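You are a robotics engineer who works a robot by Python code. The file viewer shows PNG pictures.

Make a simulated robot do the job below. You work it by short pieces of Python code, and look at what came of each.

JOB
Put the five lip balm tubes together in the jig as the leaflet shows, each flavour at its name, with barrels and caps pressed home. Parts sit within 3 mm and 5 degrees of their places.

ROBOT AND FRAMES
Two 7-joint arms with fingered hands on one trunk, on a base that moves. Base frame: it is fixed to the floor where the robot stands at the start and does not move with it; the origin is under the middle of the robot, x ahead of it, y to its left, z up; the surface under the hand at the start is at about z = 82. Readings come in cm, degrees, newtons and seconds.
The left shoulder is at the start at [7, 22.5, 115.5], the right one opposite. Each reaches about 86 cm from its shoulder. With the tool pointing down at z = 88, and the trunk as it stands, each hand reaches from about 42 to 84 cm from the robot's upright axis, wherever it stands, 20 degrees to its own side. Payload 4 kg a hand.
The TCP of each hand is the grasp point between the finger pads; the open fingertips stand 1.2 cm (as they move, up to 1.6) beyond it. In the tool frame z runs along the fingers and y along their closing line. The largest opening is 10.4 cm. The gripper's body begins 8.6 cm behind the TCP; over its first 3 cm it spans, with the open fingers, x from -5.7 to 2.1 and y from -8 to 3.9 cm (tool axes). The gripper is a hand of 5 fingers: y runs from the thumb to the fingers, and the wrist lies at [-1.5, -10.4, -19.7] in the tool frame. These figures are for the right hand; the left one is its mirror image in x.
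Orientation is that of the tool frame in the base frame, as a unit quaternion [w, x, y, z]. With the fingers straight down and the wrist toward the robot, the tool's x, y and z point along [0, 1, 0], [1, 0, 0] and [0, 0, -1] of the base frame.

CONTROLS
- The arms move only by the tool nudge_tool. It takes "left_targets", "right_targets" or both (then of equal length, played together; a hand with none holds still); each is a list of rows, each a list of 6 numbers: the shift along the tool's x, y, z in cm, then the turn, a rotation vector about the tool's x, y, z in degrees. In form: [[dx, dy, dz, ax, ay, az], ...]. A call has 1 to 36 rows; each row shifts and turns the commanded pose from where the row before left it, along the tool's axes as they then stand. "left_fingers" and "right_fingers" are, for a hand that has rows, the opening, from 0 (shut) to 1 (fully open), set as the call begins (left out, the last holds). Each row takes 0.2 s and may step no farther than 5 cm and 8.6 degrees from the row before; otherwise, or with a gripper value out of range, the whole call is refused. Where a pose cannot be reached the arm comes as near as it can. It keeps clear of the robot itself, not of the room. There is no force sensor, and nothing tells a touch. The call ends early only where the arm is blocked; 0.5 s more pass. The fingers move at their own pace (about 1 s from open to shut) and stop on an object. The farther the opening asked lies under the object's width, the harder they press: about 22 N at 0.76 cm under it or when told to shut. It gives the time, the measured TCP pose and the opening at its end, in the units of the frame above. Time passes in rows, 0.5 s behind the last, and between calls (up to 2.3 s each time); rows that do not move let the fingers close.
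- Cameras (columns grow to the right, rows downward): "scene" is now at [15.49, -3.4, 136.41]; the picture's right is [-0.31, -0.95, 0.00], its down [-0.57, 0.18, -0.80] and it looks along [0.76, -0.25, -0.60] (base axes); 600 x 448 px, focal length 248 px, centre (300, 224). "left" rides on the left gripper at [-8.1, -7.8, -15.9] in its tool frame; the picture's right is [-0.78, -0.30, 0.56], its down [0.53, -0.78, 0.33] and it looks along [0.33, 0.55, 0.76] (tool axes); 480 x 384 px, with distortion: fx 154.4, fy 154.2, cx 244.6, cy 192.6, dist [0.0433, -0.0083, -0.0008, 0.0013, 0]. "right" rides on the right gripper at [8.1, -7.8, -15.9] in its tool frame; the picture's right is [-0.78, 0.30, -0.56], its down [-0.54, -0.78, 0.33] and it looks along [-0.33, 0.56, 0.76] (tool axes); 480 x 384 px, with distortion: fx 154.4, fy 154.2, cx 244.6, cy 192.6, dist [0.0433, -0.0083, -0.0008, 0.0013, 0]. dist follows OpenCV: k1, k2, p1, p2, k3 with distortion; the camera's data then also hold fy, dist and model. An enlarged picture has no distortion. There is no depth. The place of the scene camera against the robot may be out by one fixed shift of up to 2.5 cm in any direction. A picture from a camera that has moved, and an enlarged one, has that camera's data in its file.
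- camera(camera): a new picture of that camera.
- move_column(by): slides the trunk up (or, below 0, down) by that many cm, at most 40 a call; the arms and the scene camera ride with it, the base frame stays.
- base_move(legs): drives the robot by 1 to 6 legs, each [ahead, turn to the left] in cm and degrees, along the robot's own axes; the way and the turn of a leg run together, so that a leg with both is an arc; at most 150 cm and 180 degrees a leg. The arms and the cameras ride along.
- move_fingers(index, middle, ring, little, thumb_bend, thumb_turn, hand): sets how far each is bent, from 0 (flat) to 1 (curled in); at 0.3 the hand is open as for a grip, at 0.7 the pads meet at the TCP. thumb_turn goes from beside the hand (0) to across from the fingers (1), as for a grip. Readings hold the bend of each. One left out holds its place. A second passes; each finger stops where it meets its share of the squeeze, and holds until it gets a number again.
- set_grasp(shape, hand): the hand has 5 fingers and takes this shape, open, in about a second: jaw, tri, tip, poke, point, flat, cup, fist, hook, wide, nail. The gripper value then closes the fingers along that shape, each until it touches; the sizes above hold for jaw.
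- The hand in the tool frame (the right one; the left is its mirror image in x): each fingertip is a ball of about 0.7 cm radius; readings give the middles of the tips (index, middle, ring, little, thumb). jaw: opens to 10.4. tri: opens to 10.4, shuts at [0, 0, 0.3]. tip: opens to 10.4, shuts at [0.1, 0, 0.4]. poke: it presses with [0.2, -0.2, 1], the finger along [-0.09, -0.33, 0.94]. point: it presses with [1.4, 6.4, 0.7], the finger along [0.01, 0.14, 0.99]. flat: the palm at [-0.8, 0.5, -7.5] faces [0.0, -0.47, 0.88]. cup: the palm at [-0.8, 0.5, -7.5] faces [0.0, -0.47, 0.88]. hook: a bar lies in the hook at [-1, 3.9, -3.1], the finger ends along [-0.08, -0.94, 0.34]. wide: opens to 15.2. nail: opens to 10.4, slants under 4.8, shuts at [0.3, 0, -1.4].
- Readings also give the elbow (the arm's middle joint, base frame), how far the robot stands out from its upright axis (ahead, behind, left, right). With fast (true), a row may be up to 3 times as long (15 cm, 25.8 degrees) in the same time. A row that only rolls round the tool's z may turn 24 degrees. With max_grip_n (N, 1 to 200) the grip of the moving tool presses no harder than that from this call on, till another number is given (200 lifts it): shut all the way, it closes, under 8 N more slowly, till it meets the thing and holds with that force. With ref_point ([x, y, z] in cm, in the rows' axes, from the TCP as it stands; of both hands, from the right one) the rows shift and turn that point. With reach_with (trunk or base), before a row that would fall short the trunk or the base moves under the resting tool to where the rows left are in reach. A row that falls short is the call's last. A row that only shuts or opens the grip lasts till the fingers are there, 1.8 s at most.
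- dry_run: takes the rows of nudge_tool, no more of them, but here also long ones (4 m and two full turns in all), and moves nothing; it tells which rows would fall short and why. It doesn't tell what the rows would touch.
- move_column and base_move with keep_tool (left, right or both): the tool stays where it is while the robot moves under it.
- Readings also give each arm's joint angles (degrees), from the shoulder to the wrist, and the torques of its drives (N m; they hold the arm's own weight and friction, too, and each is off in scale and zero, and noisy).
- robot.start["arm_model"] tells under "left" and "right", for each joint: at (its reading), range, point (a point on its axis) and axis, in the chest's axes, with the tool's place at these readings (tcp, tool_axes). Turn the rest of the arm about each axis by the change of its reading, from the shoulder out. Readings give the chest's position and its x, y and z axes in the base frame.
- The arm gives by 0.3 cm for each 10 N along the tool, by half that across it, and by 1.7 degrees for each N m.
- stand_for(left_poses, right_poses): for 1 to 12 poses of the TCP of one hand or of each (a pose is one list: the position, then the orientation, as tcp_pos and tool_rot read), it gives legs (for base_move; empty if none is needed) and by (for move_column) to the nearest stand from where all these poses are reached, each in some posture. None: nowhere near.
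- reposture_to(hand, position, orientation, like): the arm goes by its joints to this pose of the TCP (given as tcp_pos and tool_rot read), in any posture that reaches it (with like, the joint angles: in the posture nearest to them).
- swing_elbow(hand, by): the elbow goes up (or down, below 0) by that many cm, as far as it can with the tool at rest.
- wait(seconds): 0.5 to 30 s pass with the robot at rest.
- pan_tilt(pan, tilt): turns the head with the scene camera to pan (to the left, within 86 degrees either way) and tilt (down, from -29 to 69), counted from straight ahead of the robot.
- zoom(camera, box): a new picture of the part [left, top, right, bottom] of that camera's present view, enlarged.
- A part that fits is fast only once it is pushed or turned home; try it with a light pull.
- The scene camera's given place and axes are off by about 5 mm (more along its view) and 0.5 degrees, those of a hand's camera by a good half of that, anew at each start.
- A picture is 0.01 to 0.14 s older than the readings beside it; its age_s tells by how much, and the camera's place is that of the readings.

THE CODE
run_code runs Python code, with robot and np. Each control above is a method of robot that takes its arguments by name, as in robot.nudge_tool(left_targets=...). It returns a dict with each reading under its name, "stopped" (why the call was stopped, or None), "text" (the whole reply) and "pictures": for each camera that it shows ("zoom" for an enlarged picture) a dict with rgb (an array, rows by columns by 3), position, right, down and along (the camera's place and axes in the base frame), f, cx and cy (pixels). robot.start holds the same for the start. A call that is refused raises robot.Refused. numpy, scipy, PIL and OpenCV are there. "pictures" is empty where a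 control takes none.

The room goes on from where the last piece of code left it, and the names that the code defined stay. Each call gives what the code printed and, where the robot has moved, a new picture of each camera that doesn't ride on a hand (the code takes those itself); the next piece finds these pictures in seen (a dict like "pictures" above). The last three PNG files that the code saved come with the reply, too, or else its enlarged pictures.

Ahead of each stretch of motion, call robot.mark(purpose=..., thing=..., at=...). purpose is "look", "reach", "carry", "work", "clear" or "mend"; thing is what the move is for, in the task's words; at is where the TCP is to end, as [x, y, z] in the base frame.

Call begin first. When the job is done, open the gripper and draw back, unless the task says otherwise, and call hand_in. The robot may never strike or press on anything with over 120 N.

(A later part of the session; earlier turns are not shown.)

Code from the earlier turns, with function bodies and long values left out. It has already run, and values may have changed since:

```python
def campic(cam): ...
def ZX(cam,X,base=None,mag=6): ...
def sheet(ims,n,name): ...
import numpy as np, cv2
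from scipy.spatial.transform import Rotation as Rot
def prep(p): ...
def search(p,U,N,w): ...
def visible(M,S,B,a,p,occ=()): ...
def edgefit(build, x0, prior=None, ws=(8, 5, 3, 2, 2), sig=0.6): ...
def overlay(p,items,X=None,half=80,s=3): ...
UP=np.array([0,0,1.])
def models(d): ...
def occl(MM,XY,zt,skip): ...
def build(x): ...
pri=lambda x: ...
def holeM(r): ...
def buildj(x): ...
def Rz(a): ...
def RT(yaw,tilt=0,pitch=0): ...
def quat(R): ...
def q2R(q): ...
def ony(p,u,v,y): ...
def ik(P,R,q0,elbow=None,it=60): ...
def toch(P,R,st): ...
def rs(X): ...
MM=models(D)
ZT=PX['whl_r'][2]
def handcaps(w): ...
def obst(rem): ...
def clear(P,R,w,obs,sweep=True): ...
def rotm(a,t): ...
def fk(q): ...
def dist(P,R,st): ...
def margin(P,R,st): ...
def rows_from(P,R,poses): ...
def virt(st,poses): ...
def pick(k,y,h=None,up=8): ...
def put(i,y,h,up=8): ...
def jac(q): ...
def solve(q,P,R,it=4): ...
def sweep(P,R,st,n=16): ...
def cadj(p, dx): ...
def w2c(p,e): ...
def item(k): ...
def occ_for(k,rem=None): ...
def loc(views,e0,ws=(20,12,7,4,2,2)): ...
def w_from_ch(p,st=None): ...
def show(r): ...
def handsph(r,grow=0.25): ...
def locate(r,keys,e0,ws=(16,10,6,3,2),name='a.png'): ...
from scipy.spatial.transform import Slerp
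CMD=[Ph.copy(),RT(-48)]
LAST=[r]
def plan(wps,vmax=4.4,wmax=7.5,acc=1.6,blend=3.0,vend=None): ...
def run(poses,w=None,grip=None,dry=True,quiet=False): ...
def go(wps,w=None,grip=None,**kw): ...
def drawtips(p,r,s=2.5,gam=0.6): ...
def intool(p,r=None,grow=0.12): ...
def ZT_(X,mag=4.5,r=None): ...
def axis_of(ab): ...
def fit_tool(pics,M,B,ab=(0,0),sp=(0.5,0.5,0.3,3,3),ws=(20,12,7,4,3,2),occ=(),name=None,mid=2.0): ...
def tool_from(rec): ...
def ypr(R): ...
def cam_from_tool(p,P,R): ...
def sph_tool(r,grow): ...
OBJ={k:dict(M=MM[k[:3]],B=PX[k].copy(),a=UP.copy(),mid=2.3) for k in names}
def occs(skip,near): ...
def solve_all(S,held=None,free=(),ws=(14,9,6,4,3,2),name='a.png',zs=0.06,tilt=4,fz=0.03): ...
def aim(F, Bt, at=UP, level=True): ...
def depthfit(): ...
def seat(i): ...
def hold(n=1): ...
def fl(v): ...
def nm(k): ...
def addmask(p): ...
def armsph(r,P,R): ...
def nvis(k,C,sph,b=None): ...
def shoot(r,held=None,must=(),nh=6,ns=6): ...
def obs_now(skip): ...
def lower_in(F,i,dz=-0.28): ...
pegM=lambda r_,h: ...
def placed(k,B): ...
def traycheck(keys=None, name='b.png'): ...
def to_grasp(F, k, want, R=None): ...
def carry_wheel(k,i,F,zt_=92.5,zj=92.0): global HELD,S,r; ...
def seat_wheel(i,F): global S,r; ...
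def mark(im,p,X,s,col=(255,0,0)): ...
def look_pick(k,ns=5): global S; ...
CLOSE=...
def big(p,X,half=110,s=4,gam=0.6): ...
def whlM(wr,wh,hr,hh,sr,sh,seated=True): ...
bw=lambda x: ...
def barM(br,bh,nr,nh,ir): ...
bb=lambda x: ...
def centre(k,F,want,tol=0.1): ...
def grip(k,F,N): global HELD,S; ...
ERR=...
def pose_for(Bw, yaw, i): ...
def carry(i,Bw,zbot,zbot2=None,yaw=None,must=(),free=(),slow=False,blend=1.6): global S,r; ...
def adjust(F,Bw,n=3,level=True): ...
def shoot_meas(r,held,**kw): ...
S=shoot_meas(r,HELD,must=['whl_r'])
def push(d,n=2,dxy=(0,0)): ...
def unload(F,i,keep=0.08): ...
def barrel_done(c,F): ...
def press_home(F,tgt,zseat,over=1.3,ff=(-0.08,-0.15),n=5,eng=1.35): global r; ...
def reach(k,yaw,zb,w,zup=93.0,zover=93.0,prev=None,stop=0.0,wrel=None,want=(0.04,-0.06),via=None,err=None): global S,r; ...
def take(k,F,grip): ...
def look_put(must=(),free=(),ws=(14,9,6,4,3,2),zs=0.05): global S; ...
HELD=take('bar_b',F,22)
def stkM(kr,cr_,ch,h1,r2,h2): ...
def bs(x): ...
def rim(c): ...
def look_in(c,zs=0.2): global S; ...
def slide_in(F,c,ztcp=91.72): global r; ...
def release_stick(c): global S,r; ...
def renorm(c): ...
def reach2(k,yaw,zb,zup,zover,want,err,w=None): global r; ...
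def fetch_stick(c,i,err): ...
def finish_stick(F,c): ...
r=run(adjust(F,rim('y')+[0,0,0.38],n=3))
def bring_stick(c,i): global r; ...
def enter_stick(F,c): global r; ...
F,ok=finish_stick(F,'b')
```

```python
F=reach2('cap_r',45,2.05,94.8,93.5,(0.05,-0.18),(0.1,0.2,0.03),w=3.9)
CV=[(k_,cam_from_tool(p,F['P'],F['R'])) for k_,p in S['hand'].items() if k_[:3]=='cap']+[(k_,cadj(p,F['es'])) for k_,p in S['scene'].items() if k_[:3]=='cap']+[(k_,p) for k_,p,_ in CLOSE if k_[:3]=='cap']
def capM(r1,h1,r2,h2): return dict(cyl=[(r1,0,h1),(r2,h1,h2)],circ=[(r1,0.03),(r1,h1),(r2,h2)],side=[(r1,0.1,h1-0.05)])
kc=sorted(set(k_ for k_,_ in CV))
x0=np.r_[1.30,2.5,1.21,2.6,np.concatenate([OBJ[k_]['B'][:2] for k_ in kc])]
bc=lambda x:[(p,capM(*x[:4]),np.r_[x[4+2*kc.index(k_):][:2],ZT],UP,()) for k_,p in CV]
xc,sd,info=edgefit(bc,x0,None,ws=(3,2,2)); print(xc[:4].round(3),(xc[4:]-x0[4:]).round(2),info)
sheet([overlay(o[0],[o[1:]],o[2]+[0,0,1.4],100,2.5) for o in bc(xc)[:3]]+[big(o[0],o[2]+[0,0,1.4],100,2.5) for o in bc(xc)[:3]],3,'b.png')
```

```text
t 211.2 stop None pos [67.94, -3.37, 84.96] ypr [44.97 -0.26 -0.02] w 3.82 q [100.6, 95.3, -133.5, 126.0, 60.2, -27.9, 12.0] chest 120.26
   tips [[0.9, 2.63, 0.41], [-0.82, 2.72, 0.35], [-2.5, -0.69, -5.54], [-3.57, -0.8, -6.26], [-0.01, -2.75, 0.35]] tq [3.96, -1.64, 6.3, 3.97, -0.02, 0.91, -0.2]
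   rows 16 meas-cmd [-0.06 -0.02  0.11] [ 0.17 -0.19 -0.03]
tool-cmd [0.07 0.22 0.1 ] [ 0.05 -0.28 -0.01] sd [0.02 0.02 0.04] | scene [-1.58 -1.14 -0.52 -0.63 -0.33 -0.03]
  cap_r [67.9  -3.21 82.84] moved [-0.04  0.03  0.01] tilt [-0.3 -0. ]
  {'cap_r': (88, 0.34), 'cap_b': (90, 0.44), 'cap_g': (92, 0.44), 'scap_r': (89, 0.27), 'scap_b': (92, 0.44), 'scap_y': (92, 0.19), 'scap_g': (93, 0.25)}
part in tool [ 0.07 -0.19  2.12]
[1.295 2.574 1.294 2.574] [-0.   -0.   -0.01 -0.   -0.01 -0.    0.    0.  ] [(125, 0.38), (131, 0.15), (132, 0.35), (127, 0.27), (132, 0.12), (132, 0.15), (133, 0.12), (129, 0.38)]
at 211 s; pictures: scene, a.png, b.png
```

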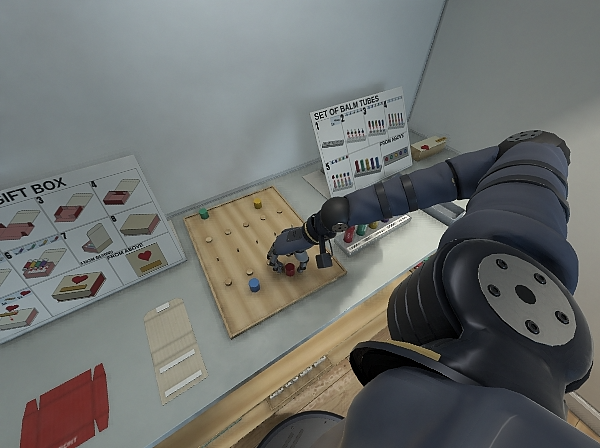

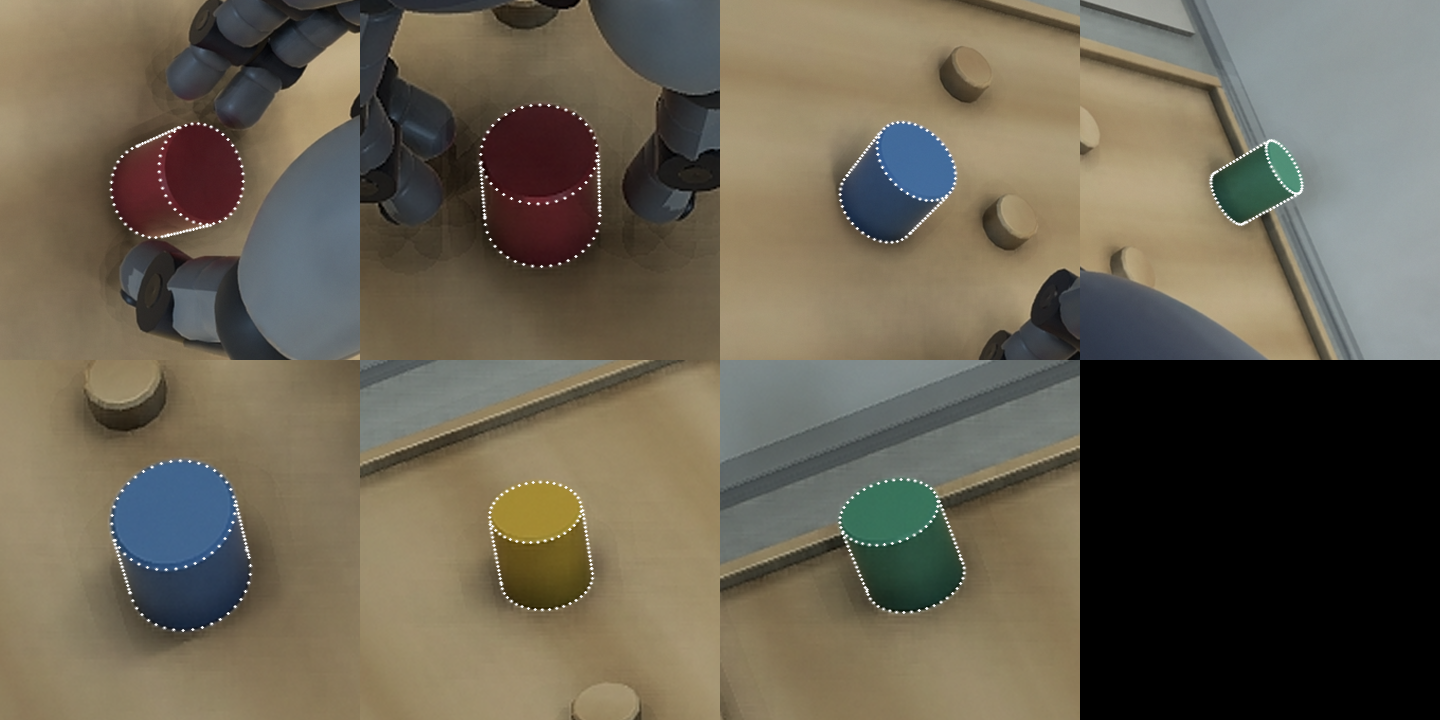

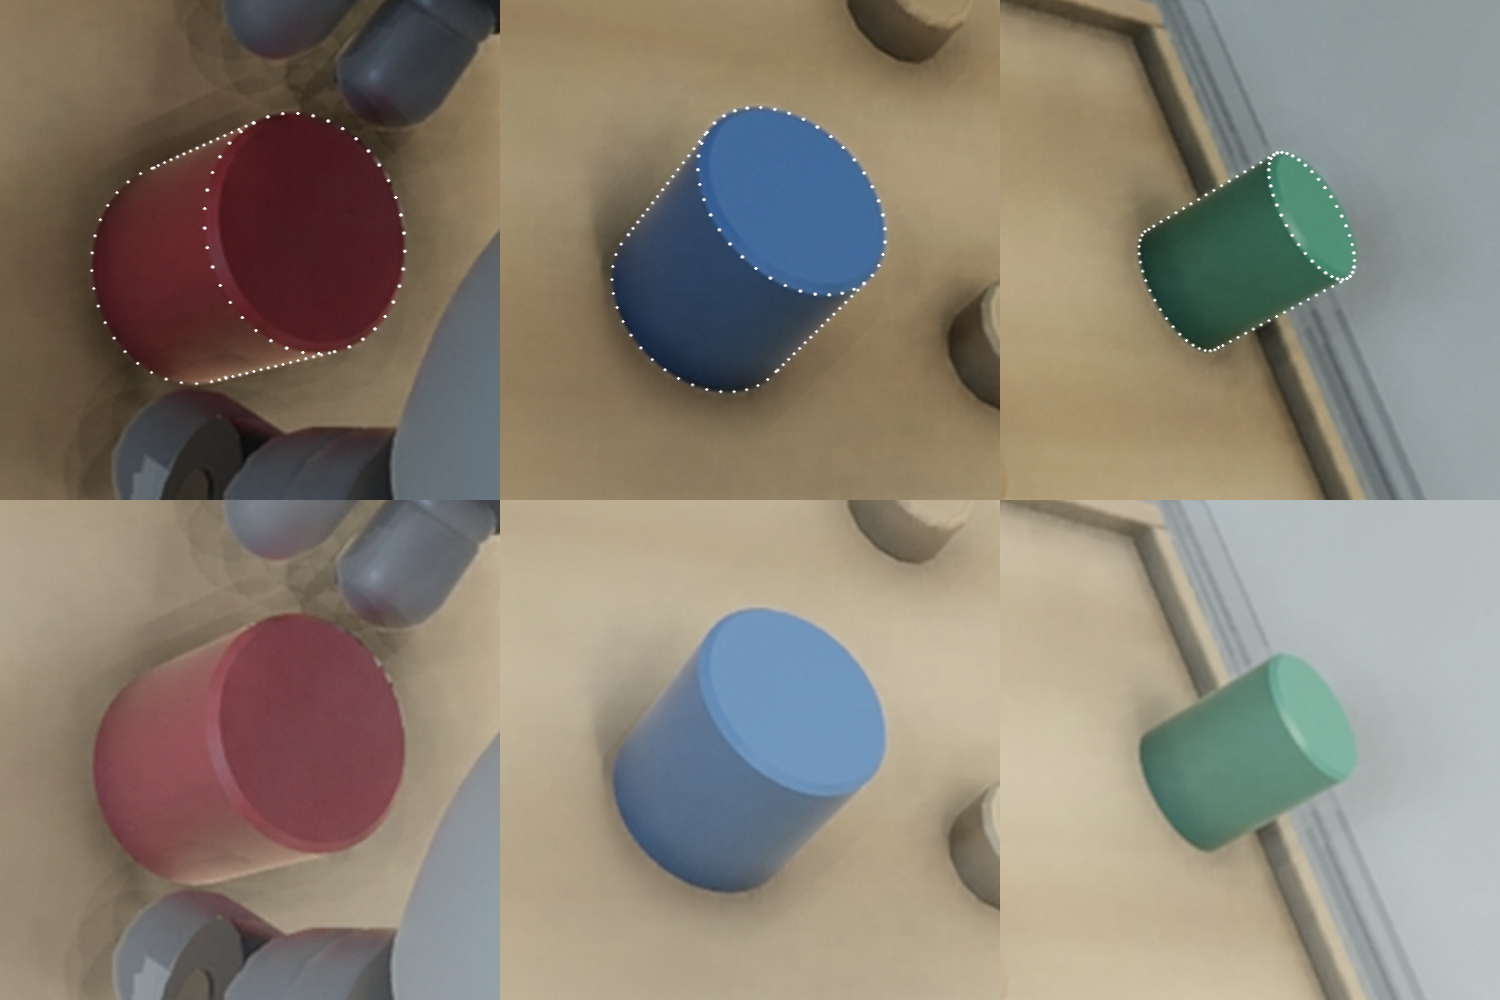

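```python
MM['cap']=capM(1.296,2.574,1.2,2.675)
for k_ in OBJ:
    if k_[:3]=='cap': OBJ[k_]['M']=MM['cap']
F=grip('cap_r',F,22)
def bring_cap(c,i,zb=88.5):
    prev='rgypb'[i-1] if i else 'g'
    HELD['ab']=0.5*(HELD['ab']+np.array([0.2,1.2])); HELD['B'][2]-=0.03
    F=carry(i,rim(c)+[0,0,1.65],zb,94.2,must=['bar_'+c,'stk_'+c,'bar_'+prev],free=['bar_'+c,'stk_'+c,'bar_'+prev],blend=1.2)
    print('off rim',(F['B']-rim(c)).round(2)); return F
ERR[0]=np.array([0.14,0.08,-0.03]); ERR[1]=np.array([0.15,0.12,0.05]); ERR[2]=np.array([0.02,0.1,0.04]); ERR[3]=np.array([0.1,0.08,0.05]); ERR[4]=np.array([0.03,0.09,0.0])
F=bring_cap('r',0,zb=93.0)
```

```text
t 212.7 stop None pos [67.95, -3.37, 84.94] ypr [44.97 -0.15 -0.06] w 1.86 q [100.6, 95.3, -133.5, 126.0, 60.2, -27.9, 12.1] chest 120.26
   tips [[0.86, 1.77, 0.43], [-0.77, 1.6, 0.41], [-2.51, -0.74, -5.95], [-3.63, -0.79, -6.46], [0.04, -1.56, 0.29]] tq [4.64, -2.2, 6.34, 3.65, 0.0, 0.92, -0.16]
   rows 2 meas-cmd [-0.05 -0.02  0.09] [ 0.06 -0.15 -0.03]
tool-cmd [0.04 0.18 0.11] [ 0.09 -0.23  0.01] sd [0.02 0.02 0.03] | scene [-1.59 -1.09 -0.51 -0.58 -0.33 -0.04]
held in tool [0.14 0.08 2.12] [-0.5  2.1] sd [0.02 0.03 0.04 0.42 0.52] world [68.   -3.01 82.85] tilt [1.6 1. ]
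  {'cap_b': (121, 0.16), 'cap_g': (117, 0.17), 'HELD': (59, 0.18), 'scap_b': (134, 0.14), 'scap_y': (133, 0.21), 'scap_g': (133, 0.19), 'sHELD': (67, 0.18)}
t 215.6 stop None pos [65.72, -23.04, 94.41] ypr [20.21 -1.78 -0.15] w 1.76 q [98.2, 127.3, -105.2, 120.3, 90.6, -47.1, -15.0] chest 119.8
   tips [[0.95, 1.64, 0.25], [-0.8, 1.59, 0.39], [-2.5, -0.42, -6.68], [-3.64, -0.6, -7.1], [0.04, -1.56, 0.29]] tq [-1.66, -1.49, 7.17, 2.86, 0.21, 0.99, -0.15]
   rows 12 meas-cmd [-0.13 -0.06 -0.08] [ 0.07 -0.14  0.2 ]
tool-cmd [-0.02  0.07 -0.06] [0.34 0.1  0.05] sd [0.02 0.02 0.03] | scene [-1.66 -1.16 -0.49 -0.66 -0.27  0.1 ]
held in tool [0.16 0.05 2.06] [-0.8  1.8] sd [0.02 0.02 0.03 0.43 0.48] world [ 65.88 -22.71  92.37] tilt [ 0.5 -0.8]
  bar_r [ 66.04 -22.73  85.07] moved [-0.   -0.01 -0.  ] tilt [0.4 0.1]
  stk_r [ 65.53 -22.23  85.51] moved [-0.56  0.5  -0.01] tilt [-0.7  0.8]
  bar_g [ 65.85 -27.88  85.07] moved [0.   0.02 0.  ] tilt [ 0.7 -0.4]
  {'bar_r': (120, 0.22), 'stk_r': (36, 1.01), 'bar_g': (89, 0.17), 'bar_y': (130, 0.28), 'stk_y': (76, 0.4), 'bar_p': (120, 0.42), 'HELD': (58, 0.19), 'sbar_r': (134, 0.28), 'sstk_r': (48, 0.53), 'sbar_g': (86, 0.29), 'sbar_y': (126, 0.28), 'sstk_y': (36, 0.29), 'scap_p': (128, 0.11), 'sHELD': (65, 0.18)}
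off [-0.16  0.01  7.31]
off rim [-0.2   0.01  1.65]
at 216 s; pictures: scene, a.png
```

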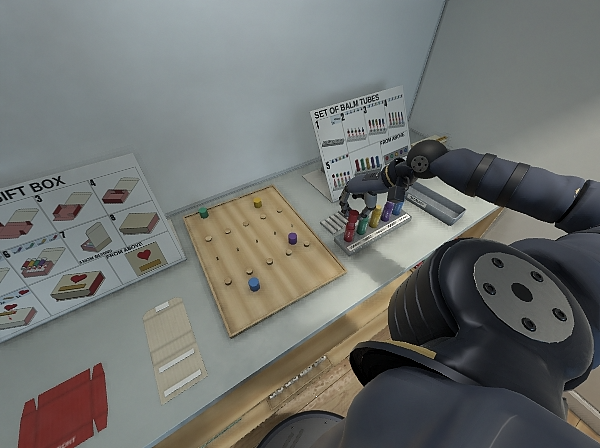

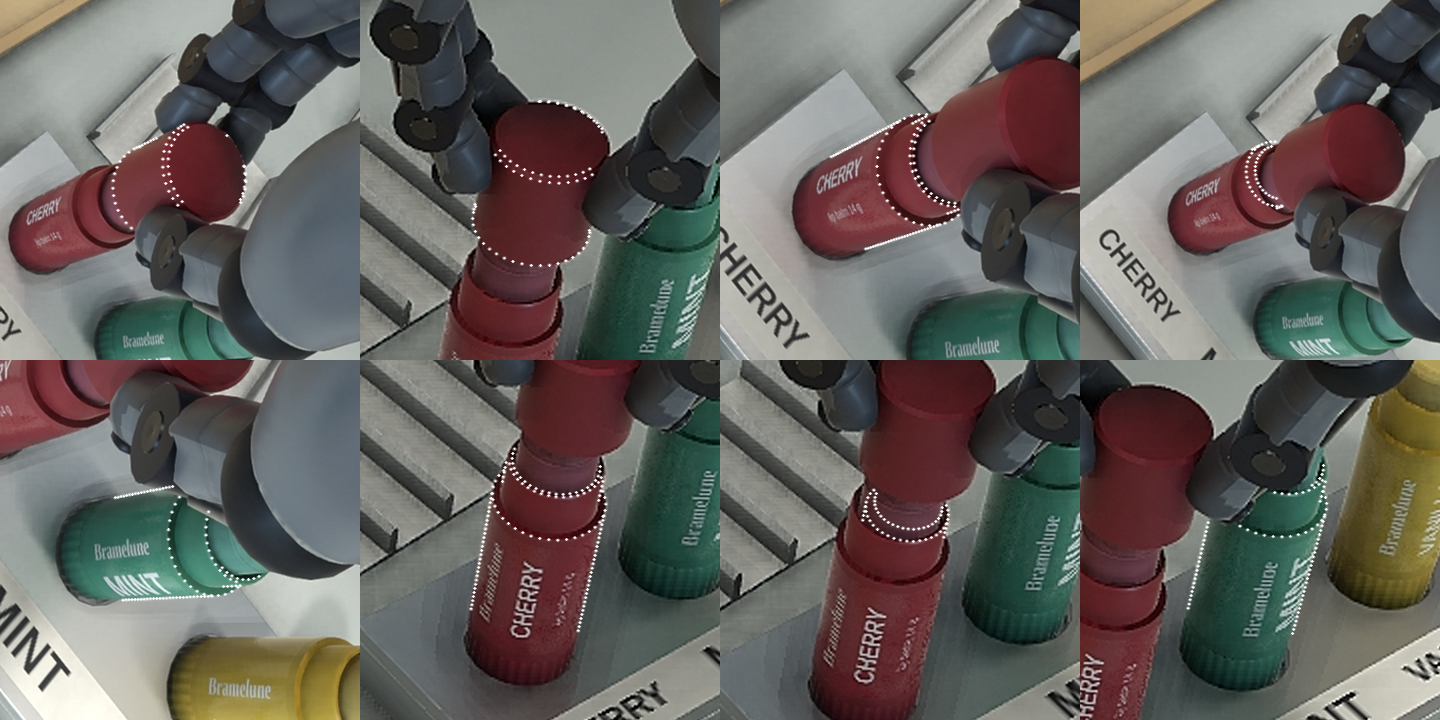

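```python
def stick_on_axis(c): OBJ['stk_'+c]['B']=np.r_[rim(c)[:2],85.52]; OBJ['stk_'+c]['a']=UP.copy()
stick_on_axis('r')
def bring_cap(c,i,zb=88.5):
    prev='rgypb'[i-1] if i else 'g'
    HELD['ab']=0.5*(HELD['ab']+np.array([-0.2,1.5])); HELD['B'][2]-=0.03
    F=carry(i,rim(c)+[0,0,1.65],zb,94.2,must=['bar_'+c,'bar_'+prev],free=['bar_'+c,'bar_'+prev],blend=1.2)
    print('off rim',(F['B']-rim(c)).round(2)); return F
def over_stick(F,c,i):
    global r
    P,R=aim(F,rim(c)+[0,0,0.38]); h=CMD[0][2]-P[2]
    Rm=Slerp([0,1],Rot.from_matrix([CMD[1],R]))(0.8).as_matrix()
    r=run([(np.r_[0.8*P[:2]+0.2*CMD[0][:2],P[2]+h-0.1],Rm),(P+[0,0,h-0.35],R),(P+[0,0,0.4],R),(P,R)])
    F=look_put(must=['bar_'+c],free=['bar_'+c],ws=(10,6,4,3,2))
    print('off rim',(F['B']-rim(c)).round(2)); return F
F=over_stick(F,'r',0)
```

```text
t 216.9 stop None pos [65.99, -22.83, 93.23] ypr [20.06 -1.87 -1.07] w 1.76 q [97.8, 126.7, -107.2, 120.4, 88.1, -44.6, -14.0] chest 119.8
   tips [[0.95, 1.64, 0.25], [-0.8, 1.59, 0.39], [-2.5, -0.42, -6.68], [-3.64, -0.6, -7.1], [0.04, -1.56, 0.29]] tq [-1.3, -1.66, 6.71, 2.51, 0.23, 0.98, -0.12]
   rows 4 meas-cmd [-0.05  0.12  0.01] [ 0.08 -0.05  0.03]
tool-cmd [-0.01  0.13  0.13] [ 0.26  0.2  -0.01] sd [0.02 0.02 0.03] | scene [-1.57 -1.04 -0.47 -0.56 -0.35 -0.01]
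held in tool [0.16 0.05 2.04] [-0.8  1.7] sd [0.02 0.02 0.03 0.41 0.46] world [ 66.09 -22.66  91.31] tilt [0. 0.]
  bar_r [ 66.06 -22.72  85.07] moved [0.02 0.   0.  ] tilt [0.4 0. ]
  {'bar_r': (83, 0.17), 'stk_r': (0, 0), 'bar_g': (82, 0.15), 'bar_y': (124, 0.39), 'stk_y': (70, 0.44), 'bar_p': (116, 0.37), 'HELD': (61, 0.21), 'sbar_r': (117, 0.44), 'sstk_r': (0, 0), 'scap_p': (127, 0.13), 'scap_b': (134, 0.17), 'scap_y': (132, 0.22), 'scap_g': (134, 0.2), 'sHELD': (62, 0.1)}
off [0.03 0.06 6.24]
off rim [-0.01  0.06  0.58]
at 217 s; pictures: scene, a.png
```

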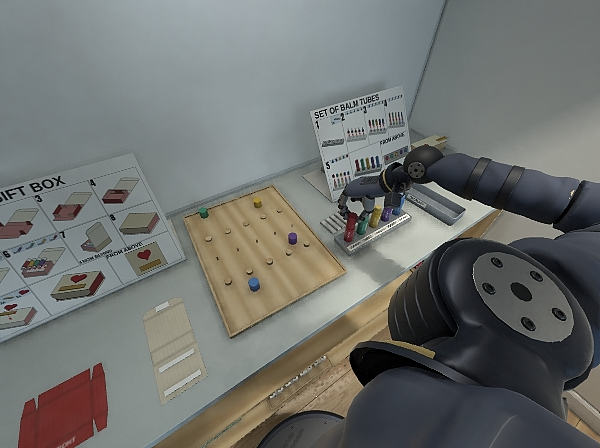

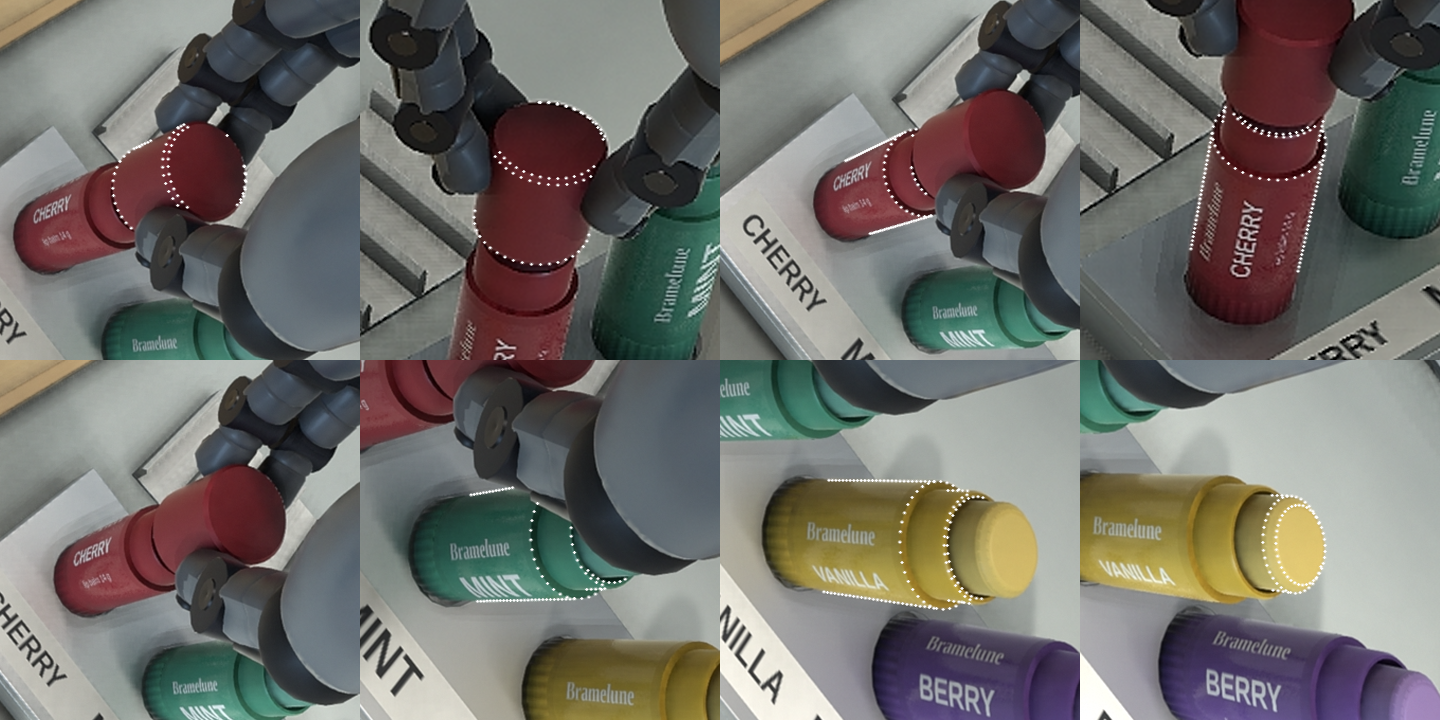

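```python
def look_cap(c,zs=0.25):
    global S
    o=OBJ.pop('stk_'+c,None); ob=OBJ['bar_'+c]; M0=ob['M']
    ob['M']=dict(cyl=[(1.25,-1.376,0),(1.298,0,4.4)],circ=[],side=[(1.298,0.1,4.2)])
    try:
        S=shoot_meas(LAST[0],HELD,must=['bar_'+c]); F=solve_all(S,HELD,zs=zs,ws=(16,10,7,5,3,2),tilt=1.5)
    finally:
        ob['M']=M0
        if o is not None: OBJ['stk_'+c]=o
    HELD['B'],HELD['ab']=F['Bt'],F['ab']
    print('tool-CMD',(F['P']-CMD[0]).round(2),'cap bottom - shoulder',(F['B']-(ob['B']+4.446*ob['a'])).round(2)); return F
robot.mark(purpose='work',thing='cherry cap',at=[66.0,-22.8,91.3])
P,R=aim(F,rim('r')+[0,0,0.15],level=False)
r=run([(P,R),(P+[-0.03,-0.05,-0.45],R),(P+[-0.07,-0.12,-0.9],R),(P+[-0.08,-0.15,-1.3],R)])
HELD['B'][2]-=0.15
F=look_cap('r')
```

```text
t 218.2 stop None pos [65.76, -23.03, 91.49] ypr [20.06 -1.87 -1.07] w 1.76 q [97.6, 126.2, -110.5, 119.2, 87.3, -41.4, -14.9] chest 119.8
   tips [[0.95, 1.64, 0.25], [-0.8, 1.59, 0.39], [-2.5, -0.42, -6.68], [-3.64, -0.6, -7.1], [0.04, -1.56, 0.29]] tq [-1.45, -1.63, 6.94, 2.73, 0.22, 0.99, -0.05]
   rows 4 meas-cmd [-0.21  0.13 -0.  ] [ 0.08 -0.05  0.03]
tool-cmd [0.06 0.04 0.08] [-0.06  0.12 -0.27] sd [0.01 0.01 0.01] | scene [-1.58 -0.99 -0.43 -0.52 -0.34 -0.04]
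held in tool [0.27 0.01 1.94] [-2.   1.5] sd [0.03 0.03 0.05 0.43 0.55] world [ 66.01 -22.75  89.6 ] tilt [ 0.  -0.9]
  {'bar_r': (41, 1.03), 'bar_y': (131, 0.5), 'stk_y': (68, 0.66), 'bar_p': (113, 0.52), 'stk_p': (24, 1.05), 'cap_p': (128, 0.28), 'HELD': (53, 0.25), 'sbar_r': (52, 0.79), 'scap_p': (129, 0.16), 'scap_b': (134, 0.12), 'scap_y': (133, 0.23), 'scap_g': (133, 0.17), 'sHELD': (57, 0.28)}
tool-CMD [0.05 0.17 0.05] cap bottom - shoulder [-0.08 -0.02  0.09]
at 218 s; pictures: scene, a.png
```

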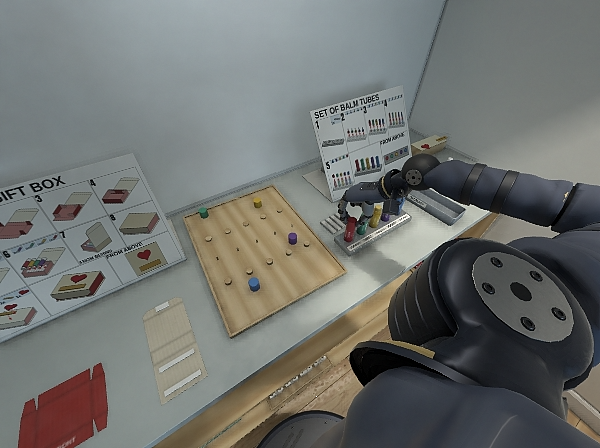

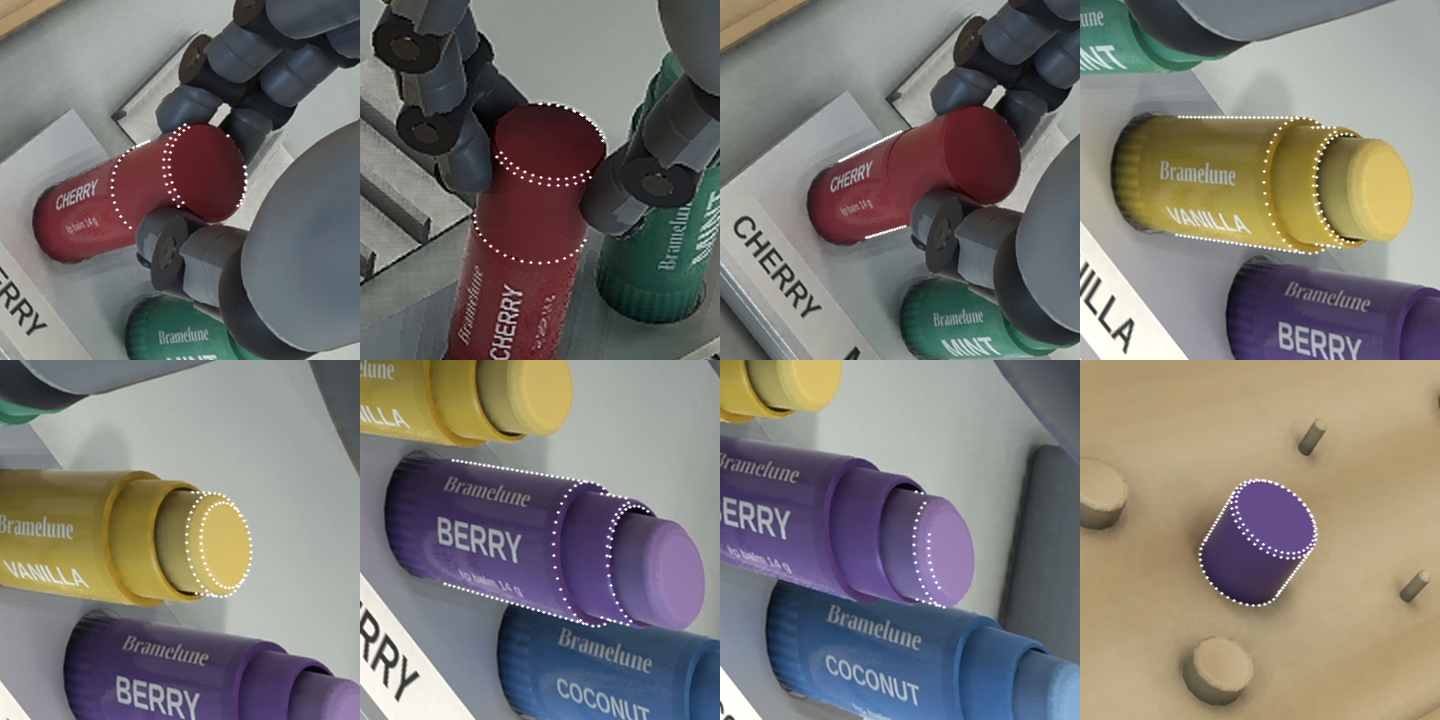

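```python
r=push(1.2,3,dxy=(0.0,-0.05))
HELD['B'][2]-=0.15
F=look_cap('r')
ph_=cam_from_tool(ZX('right',F['B']+[0,0,0.3],cam_from_tool(campic('right'),F['P'],F['R']),6),F['P'],F['R'])
sheet([big(ph_,F['B']+[0,0,0.0],190,2,0.5),big(cadj(S['held']['scene'],F['es']),F['B']+[0,0,-0.8],95,4,0.5)],2,'b.png')
```

```text
t 219.3 stop None pos [65.88, -23.05, 91.18] ypr [20.08 -2.54 -1.44] w 1.82 q [97.5, 126.0, -111.5, 118.7, 87.2, -39.9, -15.4] chest 119.91
   tips [[0.95, 1.64, 0.25], [-0.8, 1.59, 0.39], [-2.5, -0.42, -6.68], [-3.64, -0.6, -7.1], [0.17, -1.48, 0.22]] tq [-4.98, -1.1, 1.3, 1.53, -0.2, -0.92, -0.29]
   rows 3 meas-cmd [-0.09  0.16  0.89] [-0.03 -0.81  0.03]
tool-cmd [-0.03  0.08  0.13] [ 0.03 -0.02 -0.11] sd [0.01 0.01 0.01] | scene [-1.54 -1.03 -0.45 -0.55 -0.36 -0.  ]
held in tool [0.25 0.01 1.77] [-2.3  2.4] sd [0.03 0.03 0.05 0.43 0.57] world [ 66.07 -22.74  89.52] tilt [ 0.1 -0.9]
  {'bar_r': (42, 1.68), 'bar_y': (128, 0.43), 'stk_y': (66, 0.38), 'bar_p': (114, 0.58), 'cap_p': (124, 0.64), 'cap_b': (117, 0.3), 'HELD': (58, 0.28), 'sbar_r': (52, 0.69), 'scap_p': (130, 0.13), 'scap_b': (134, 0.16), 'scap_y': (133, 0.21), 'scap_g': (134, 0.2), 'sHELD': (55, 0.34)}
tool-CMD [0.08 0.24 1.  ] cap bottom - shoulder [-0.02 -0.02  0.  ]
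at 219 s; pictures: scene, a.png, b.png
```

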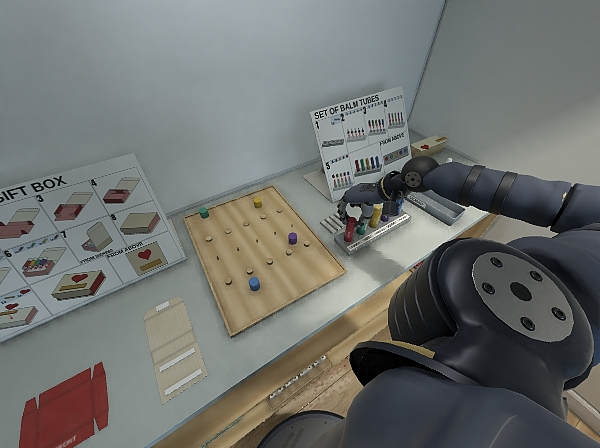

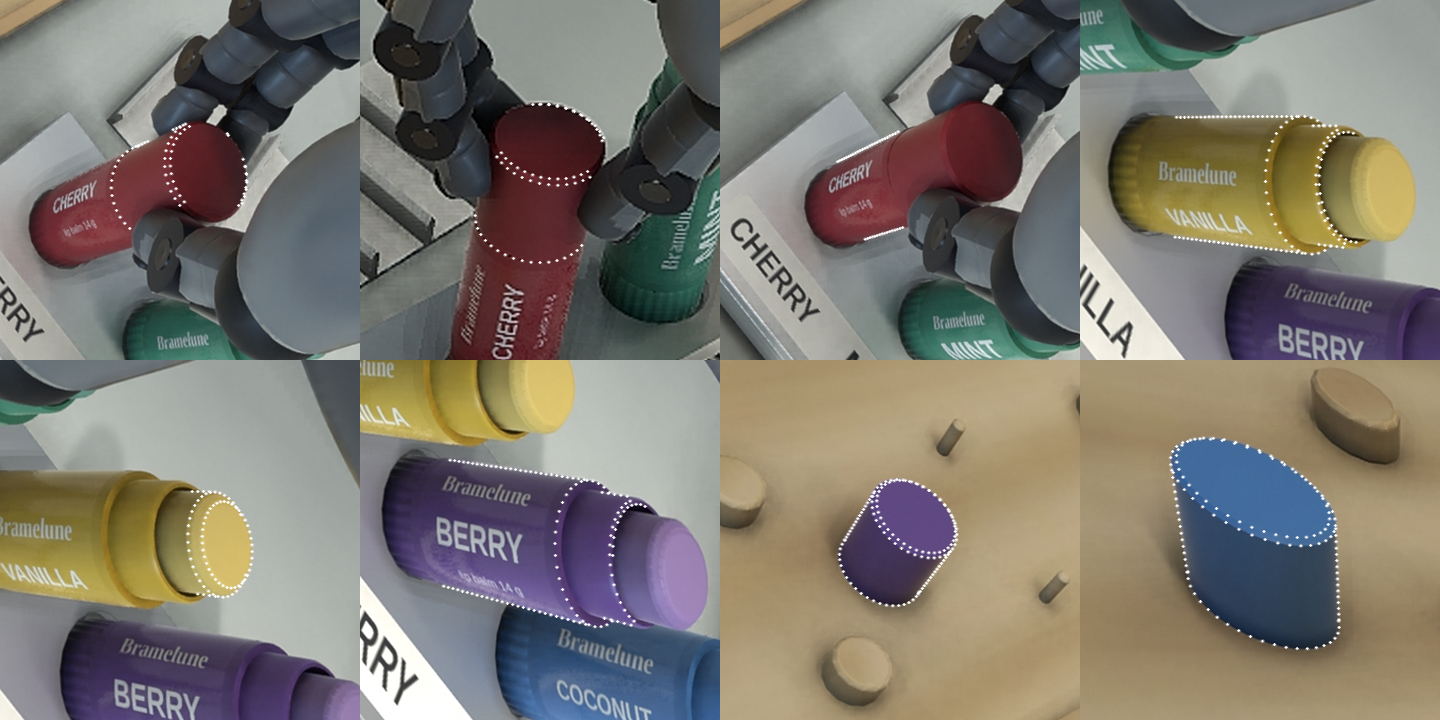

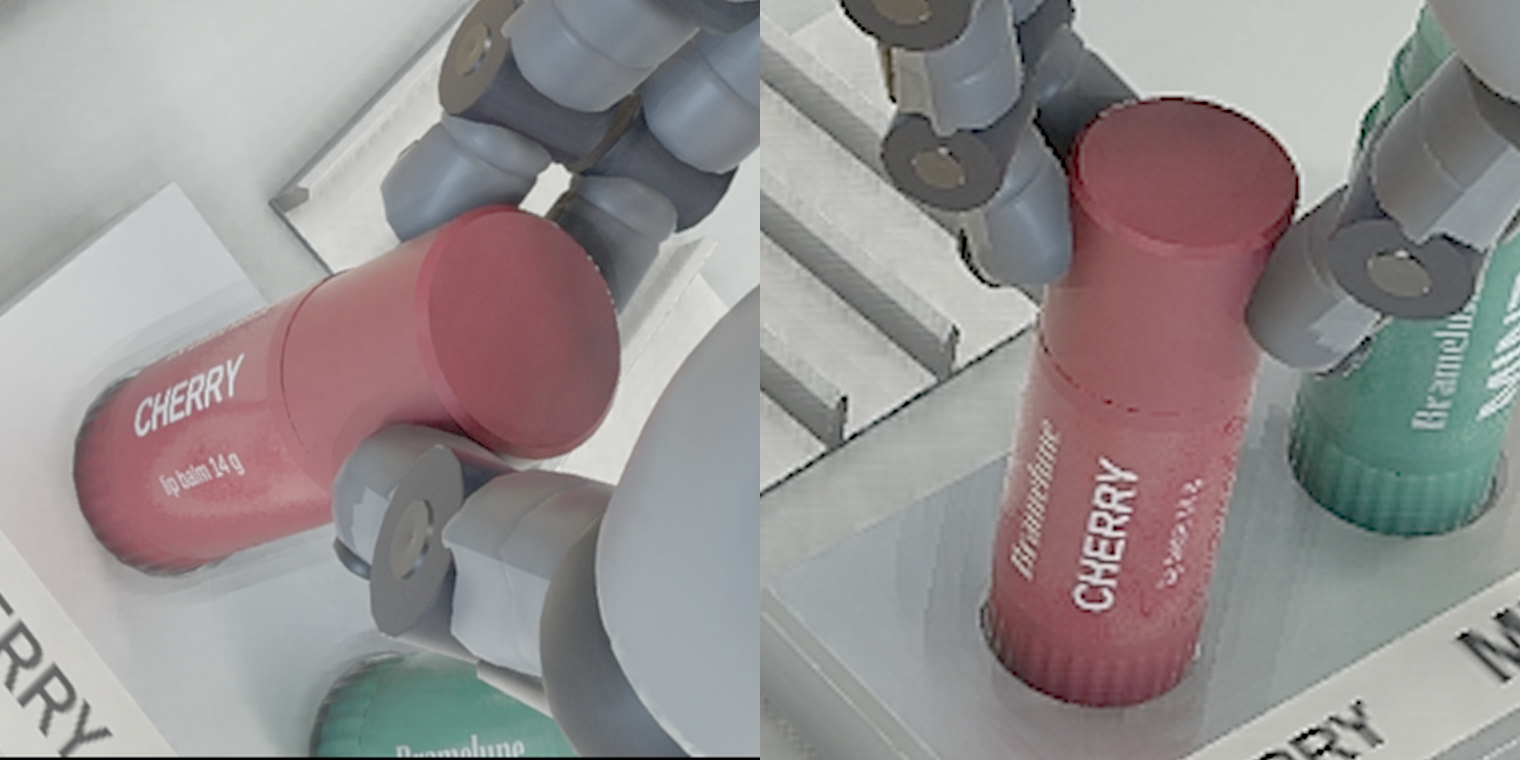

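```python
Fp=F
d=F['P']-CMD[0]-ERR[0]; print(d)
r=run([(CMD[0]+np.r_[0.0,0.12,d[2]*0.55],CMD[1]),(CMD[0]+np.r_[0.0,0.17,d[2]+0.1],CMD[1]),(CMD[0]+np.r_[0.0,0.17,d[2]+0.33],CMD[1])],dry=False)
HELD['B'][2]+=0.08
F=look_cap('r')
ph_=cam_from_tool(ZX('right',F['B']+[0,0,0.3],cam_from_tool(campic('right'),F['P'],F['R']),6),F['P'],F['R'])
sheet([big(ph_,F['B']+[0,0,0.0],190,2,0.5),big(cadj(S['held']['scene'],F['es']),Fp['B']+[0,0,-0.8],95,4,0.5)],2,'b.png')
```

```text
[-0.05648139  0.16427579  1.03063791]
t 220.4 stop None pos [65.86, -23.1, 91.77] ypr [20.06 -1.93 -1.17] w 1.64 q [98.5, 126.4, -110.7, 119.3, 86.9, -42.2, -14.7] chest 120.04
   tips [[0.95, 1.77, 0.38], [-0.8, 1.59, 0.39], [-2.5, -0.42, -6.68], [-3.64, -0.6, -7.1], [0.17, -1.48, 0.22]] tq [-0.47, -1.88, 7.38, 2.76, 0.33, 0.94, -0.23]
   rows 3 meas-cmd [-0.11 -0.06  0.12] [ 0.02 -0.14  0.03]
tool-cmd [-0.03  0.18 -0.  ] [-0.01  0.16 -0.27] sd [0.01 0.01 0.01] | scene [-1.57 -0.98 -0.42 -0.51 -0.35 -0.02]
held in tool [0.25 0.02 1.97] [-1.2  2.7] sd [0.03 0.03 0.05 0.49 0.49] world [ 66.04 -22.7   89.77] tilt [0.9 0.2]
  {'bar_r': (45, 1.0), 'bar_y': (131, 0.49), 'stk_y': (64, 0.51), 'bar_p': (116, 0.38), 'stk_p': (43, 0.5), 'cap_p': (127, 0.25), 'HELD': (60, 0.26), 'sbar_r': (54, 0.71), 'scap_p': (128, 0.17), 'scap_b': (134, 0.11), 'scap_y': (133, 0.24), 'scap_g': (132, 0.16), 'sHELD': (62, 0.21)}
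tool-CMD [0.06 0.12 0.09] cap bottom - shoulder [-0.05  0.03  0.26]
at 220 s; pictures: scene, a.png, b.png
```

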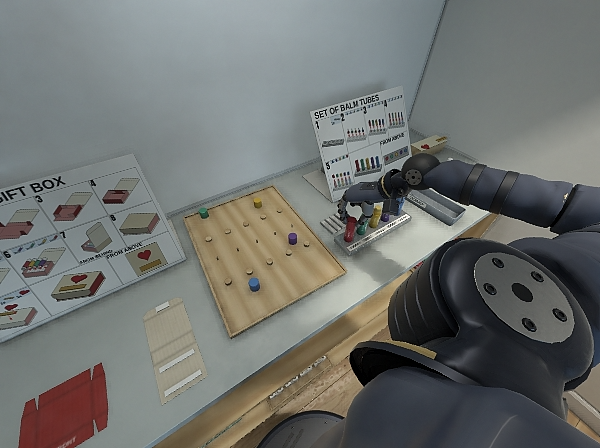

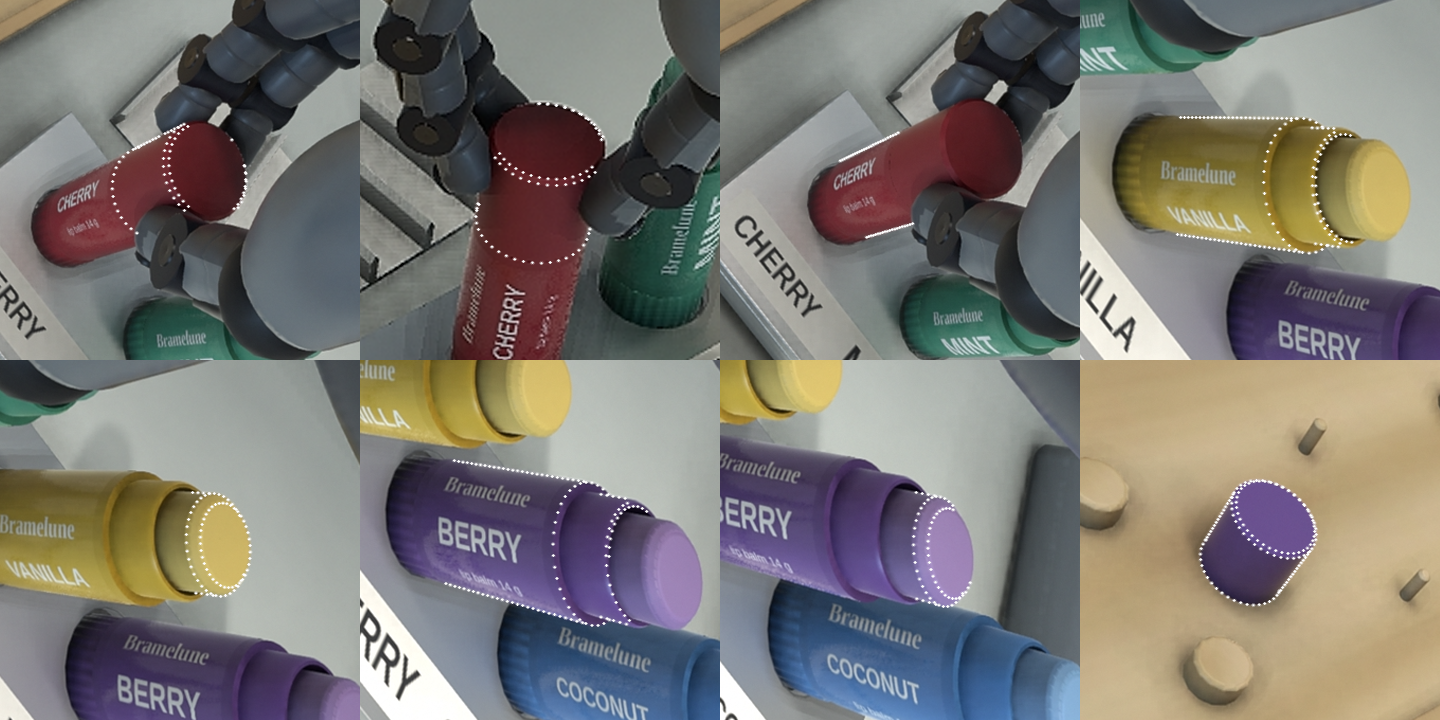

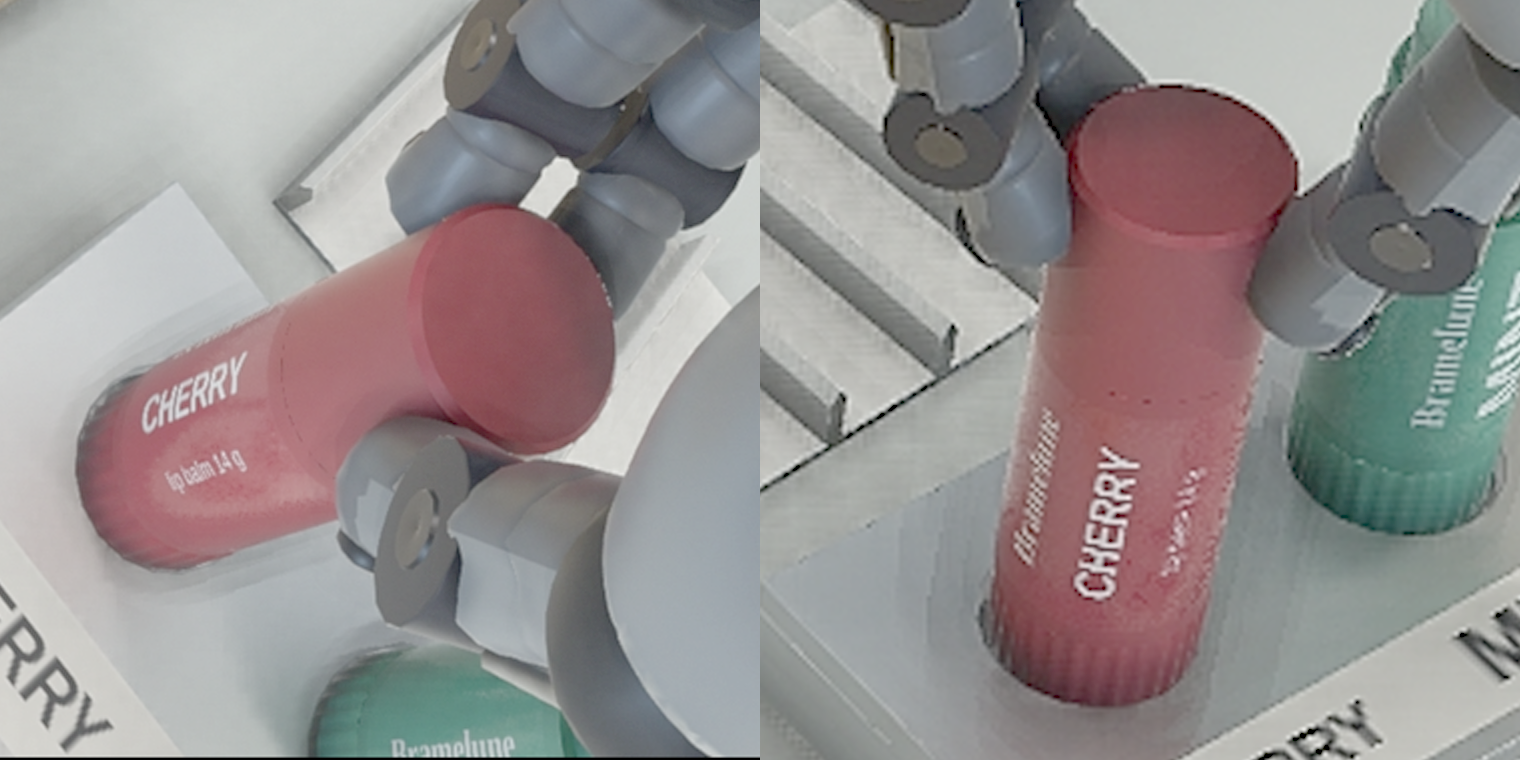

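```python
MM['barC']=dict(cyl=[(1.25,-1.376,0),(1.298,0,4.446+2.574),(1.2,7.02,7.12)],circ=[(1.296,7.02),(1.2,7.121)],side=[(1.298,0.1,6.9)])
def cap_done(c):
    OBJ.pop('stk_'+c); OBJ['bar_'+c]['M']=MM['barC']; OBJ['bar_'+c]['mid']=3.5
r=run([(CMD[0]-[0,0,0.33],CMD[1])],quiet=True)
cap_done('r'); traycheck()
robot.mark(purpose='clear',thing='cherry cap',at=fl(CMD[0]+[0,0,3]))
r=run(hold(1),w=3.9,dry=False,quiet=True)
F=reach2('cap_g',28,2.05,95.0,90.5,(0.05,-0.12),(0.25,0.25,-0.05))
```

```text
tray check: 4 seen, doubtful: [] hidden: []
t 226.1 stop None pos [101.97, 6.75, 85.34] ypr [28.15 -0.08  0.31] w 3.87 q [81.3, 37.3, -104.4, 49.0, 100.1, -33.6, -3.3] chest 119.79
   tips [[0.9, 2.71, 0.41], [-0.86, 2.77, 0.44], [-2.52, -0.67, -5.48], [-3.61, -0.79, -6.17], [0.1, -2.76, 0.31]] tq [17.41, 1.23, 5.79, 1.01, 0.08, 0.96, -0.16]
   rows 17 meas-cmd [-0.14  0.02  0.41] [0.31 0.08 0.15]
tool-cmd [0.16 0.27 0.3 ] [ 0.03 -0.03  0.  ] sd [0.06 0.03 0.06] | scene [-1.63 -1.04 -0.46 -0.56 -0.32 -0.04]
  cap_g [102.24   6.96  82.83] moved [ 0.01 -0.01 -0.01] tilt [0.1 0.4]
  {'cap_g': (122, 0.32), 'scap_g': (96, 0.16), 'scap_y': (133, 0.23), 'scap_p': (124, 0.11), 'scap_b': (133, 0.16)}
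part in tool [-0.03 -0.05  2.4 ]
at 226 s; pictures: scene, a.png
```

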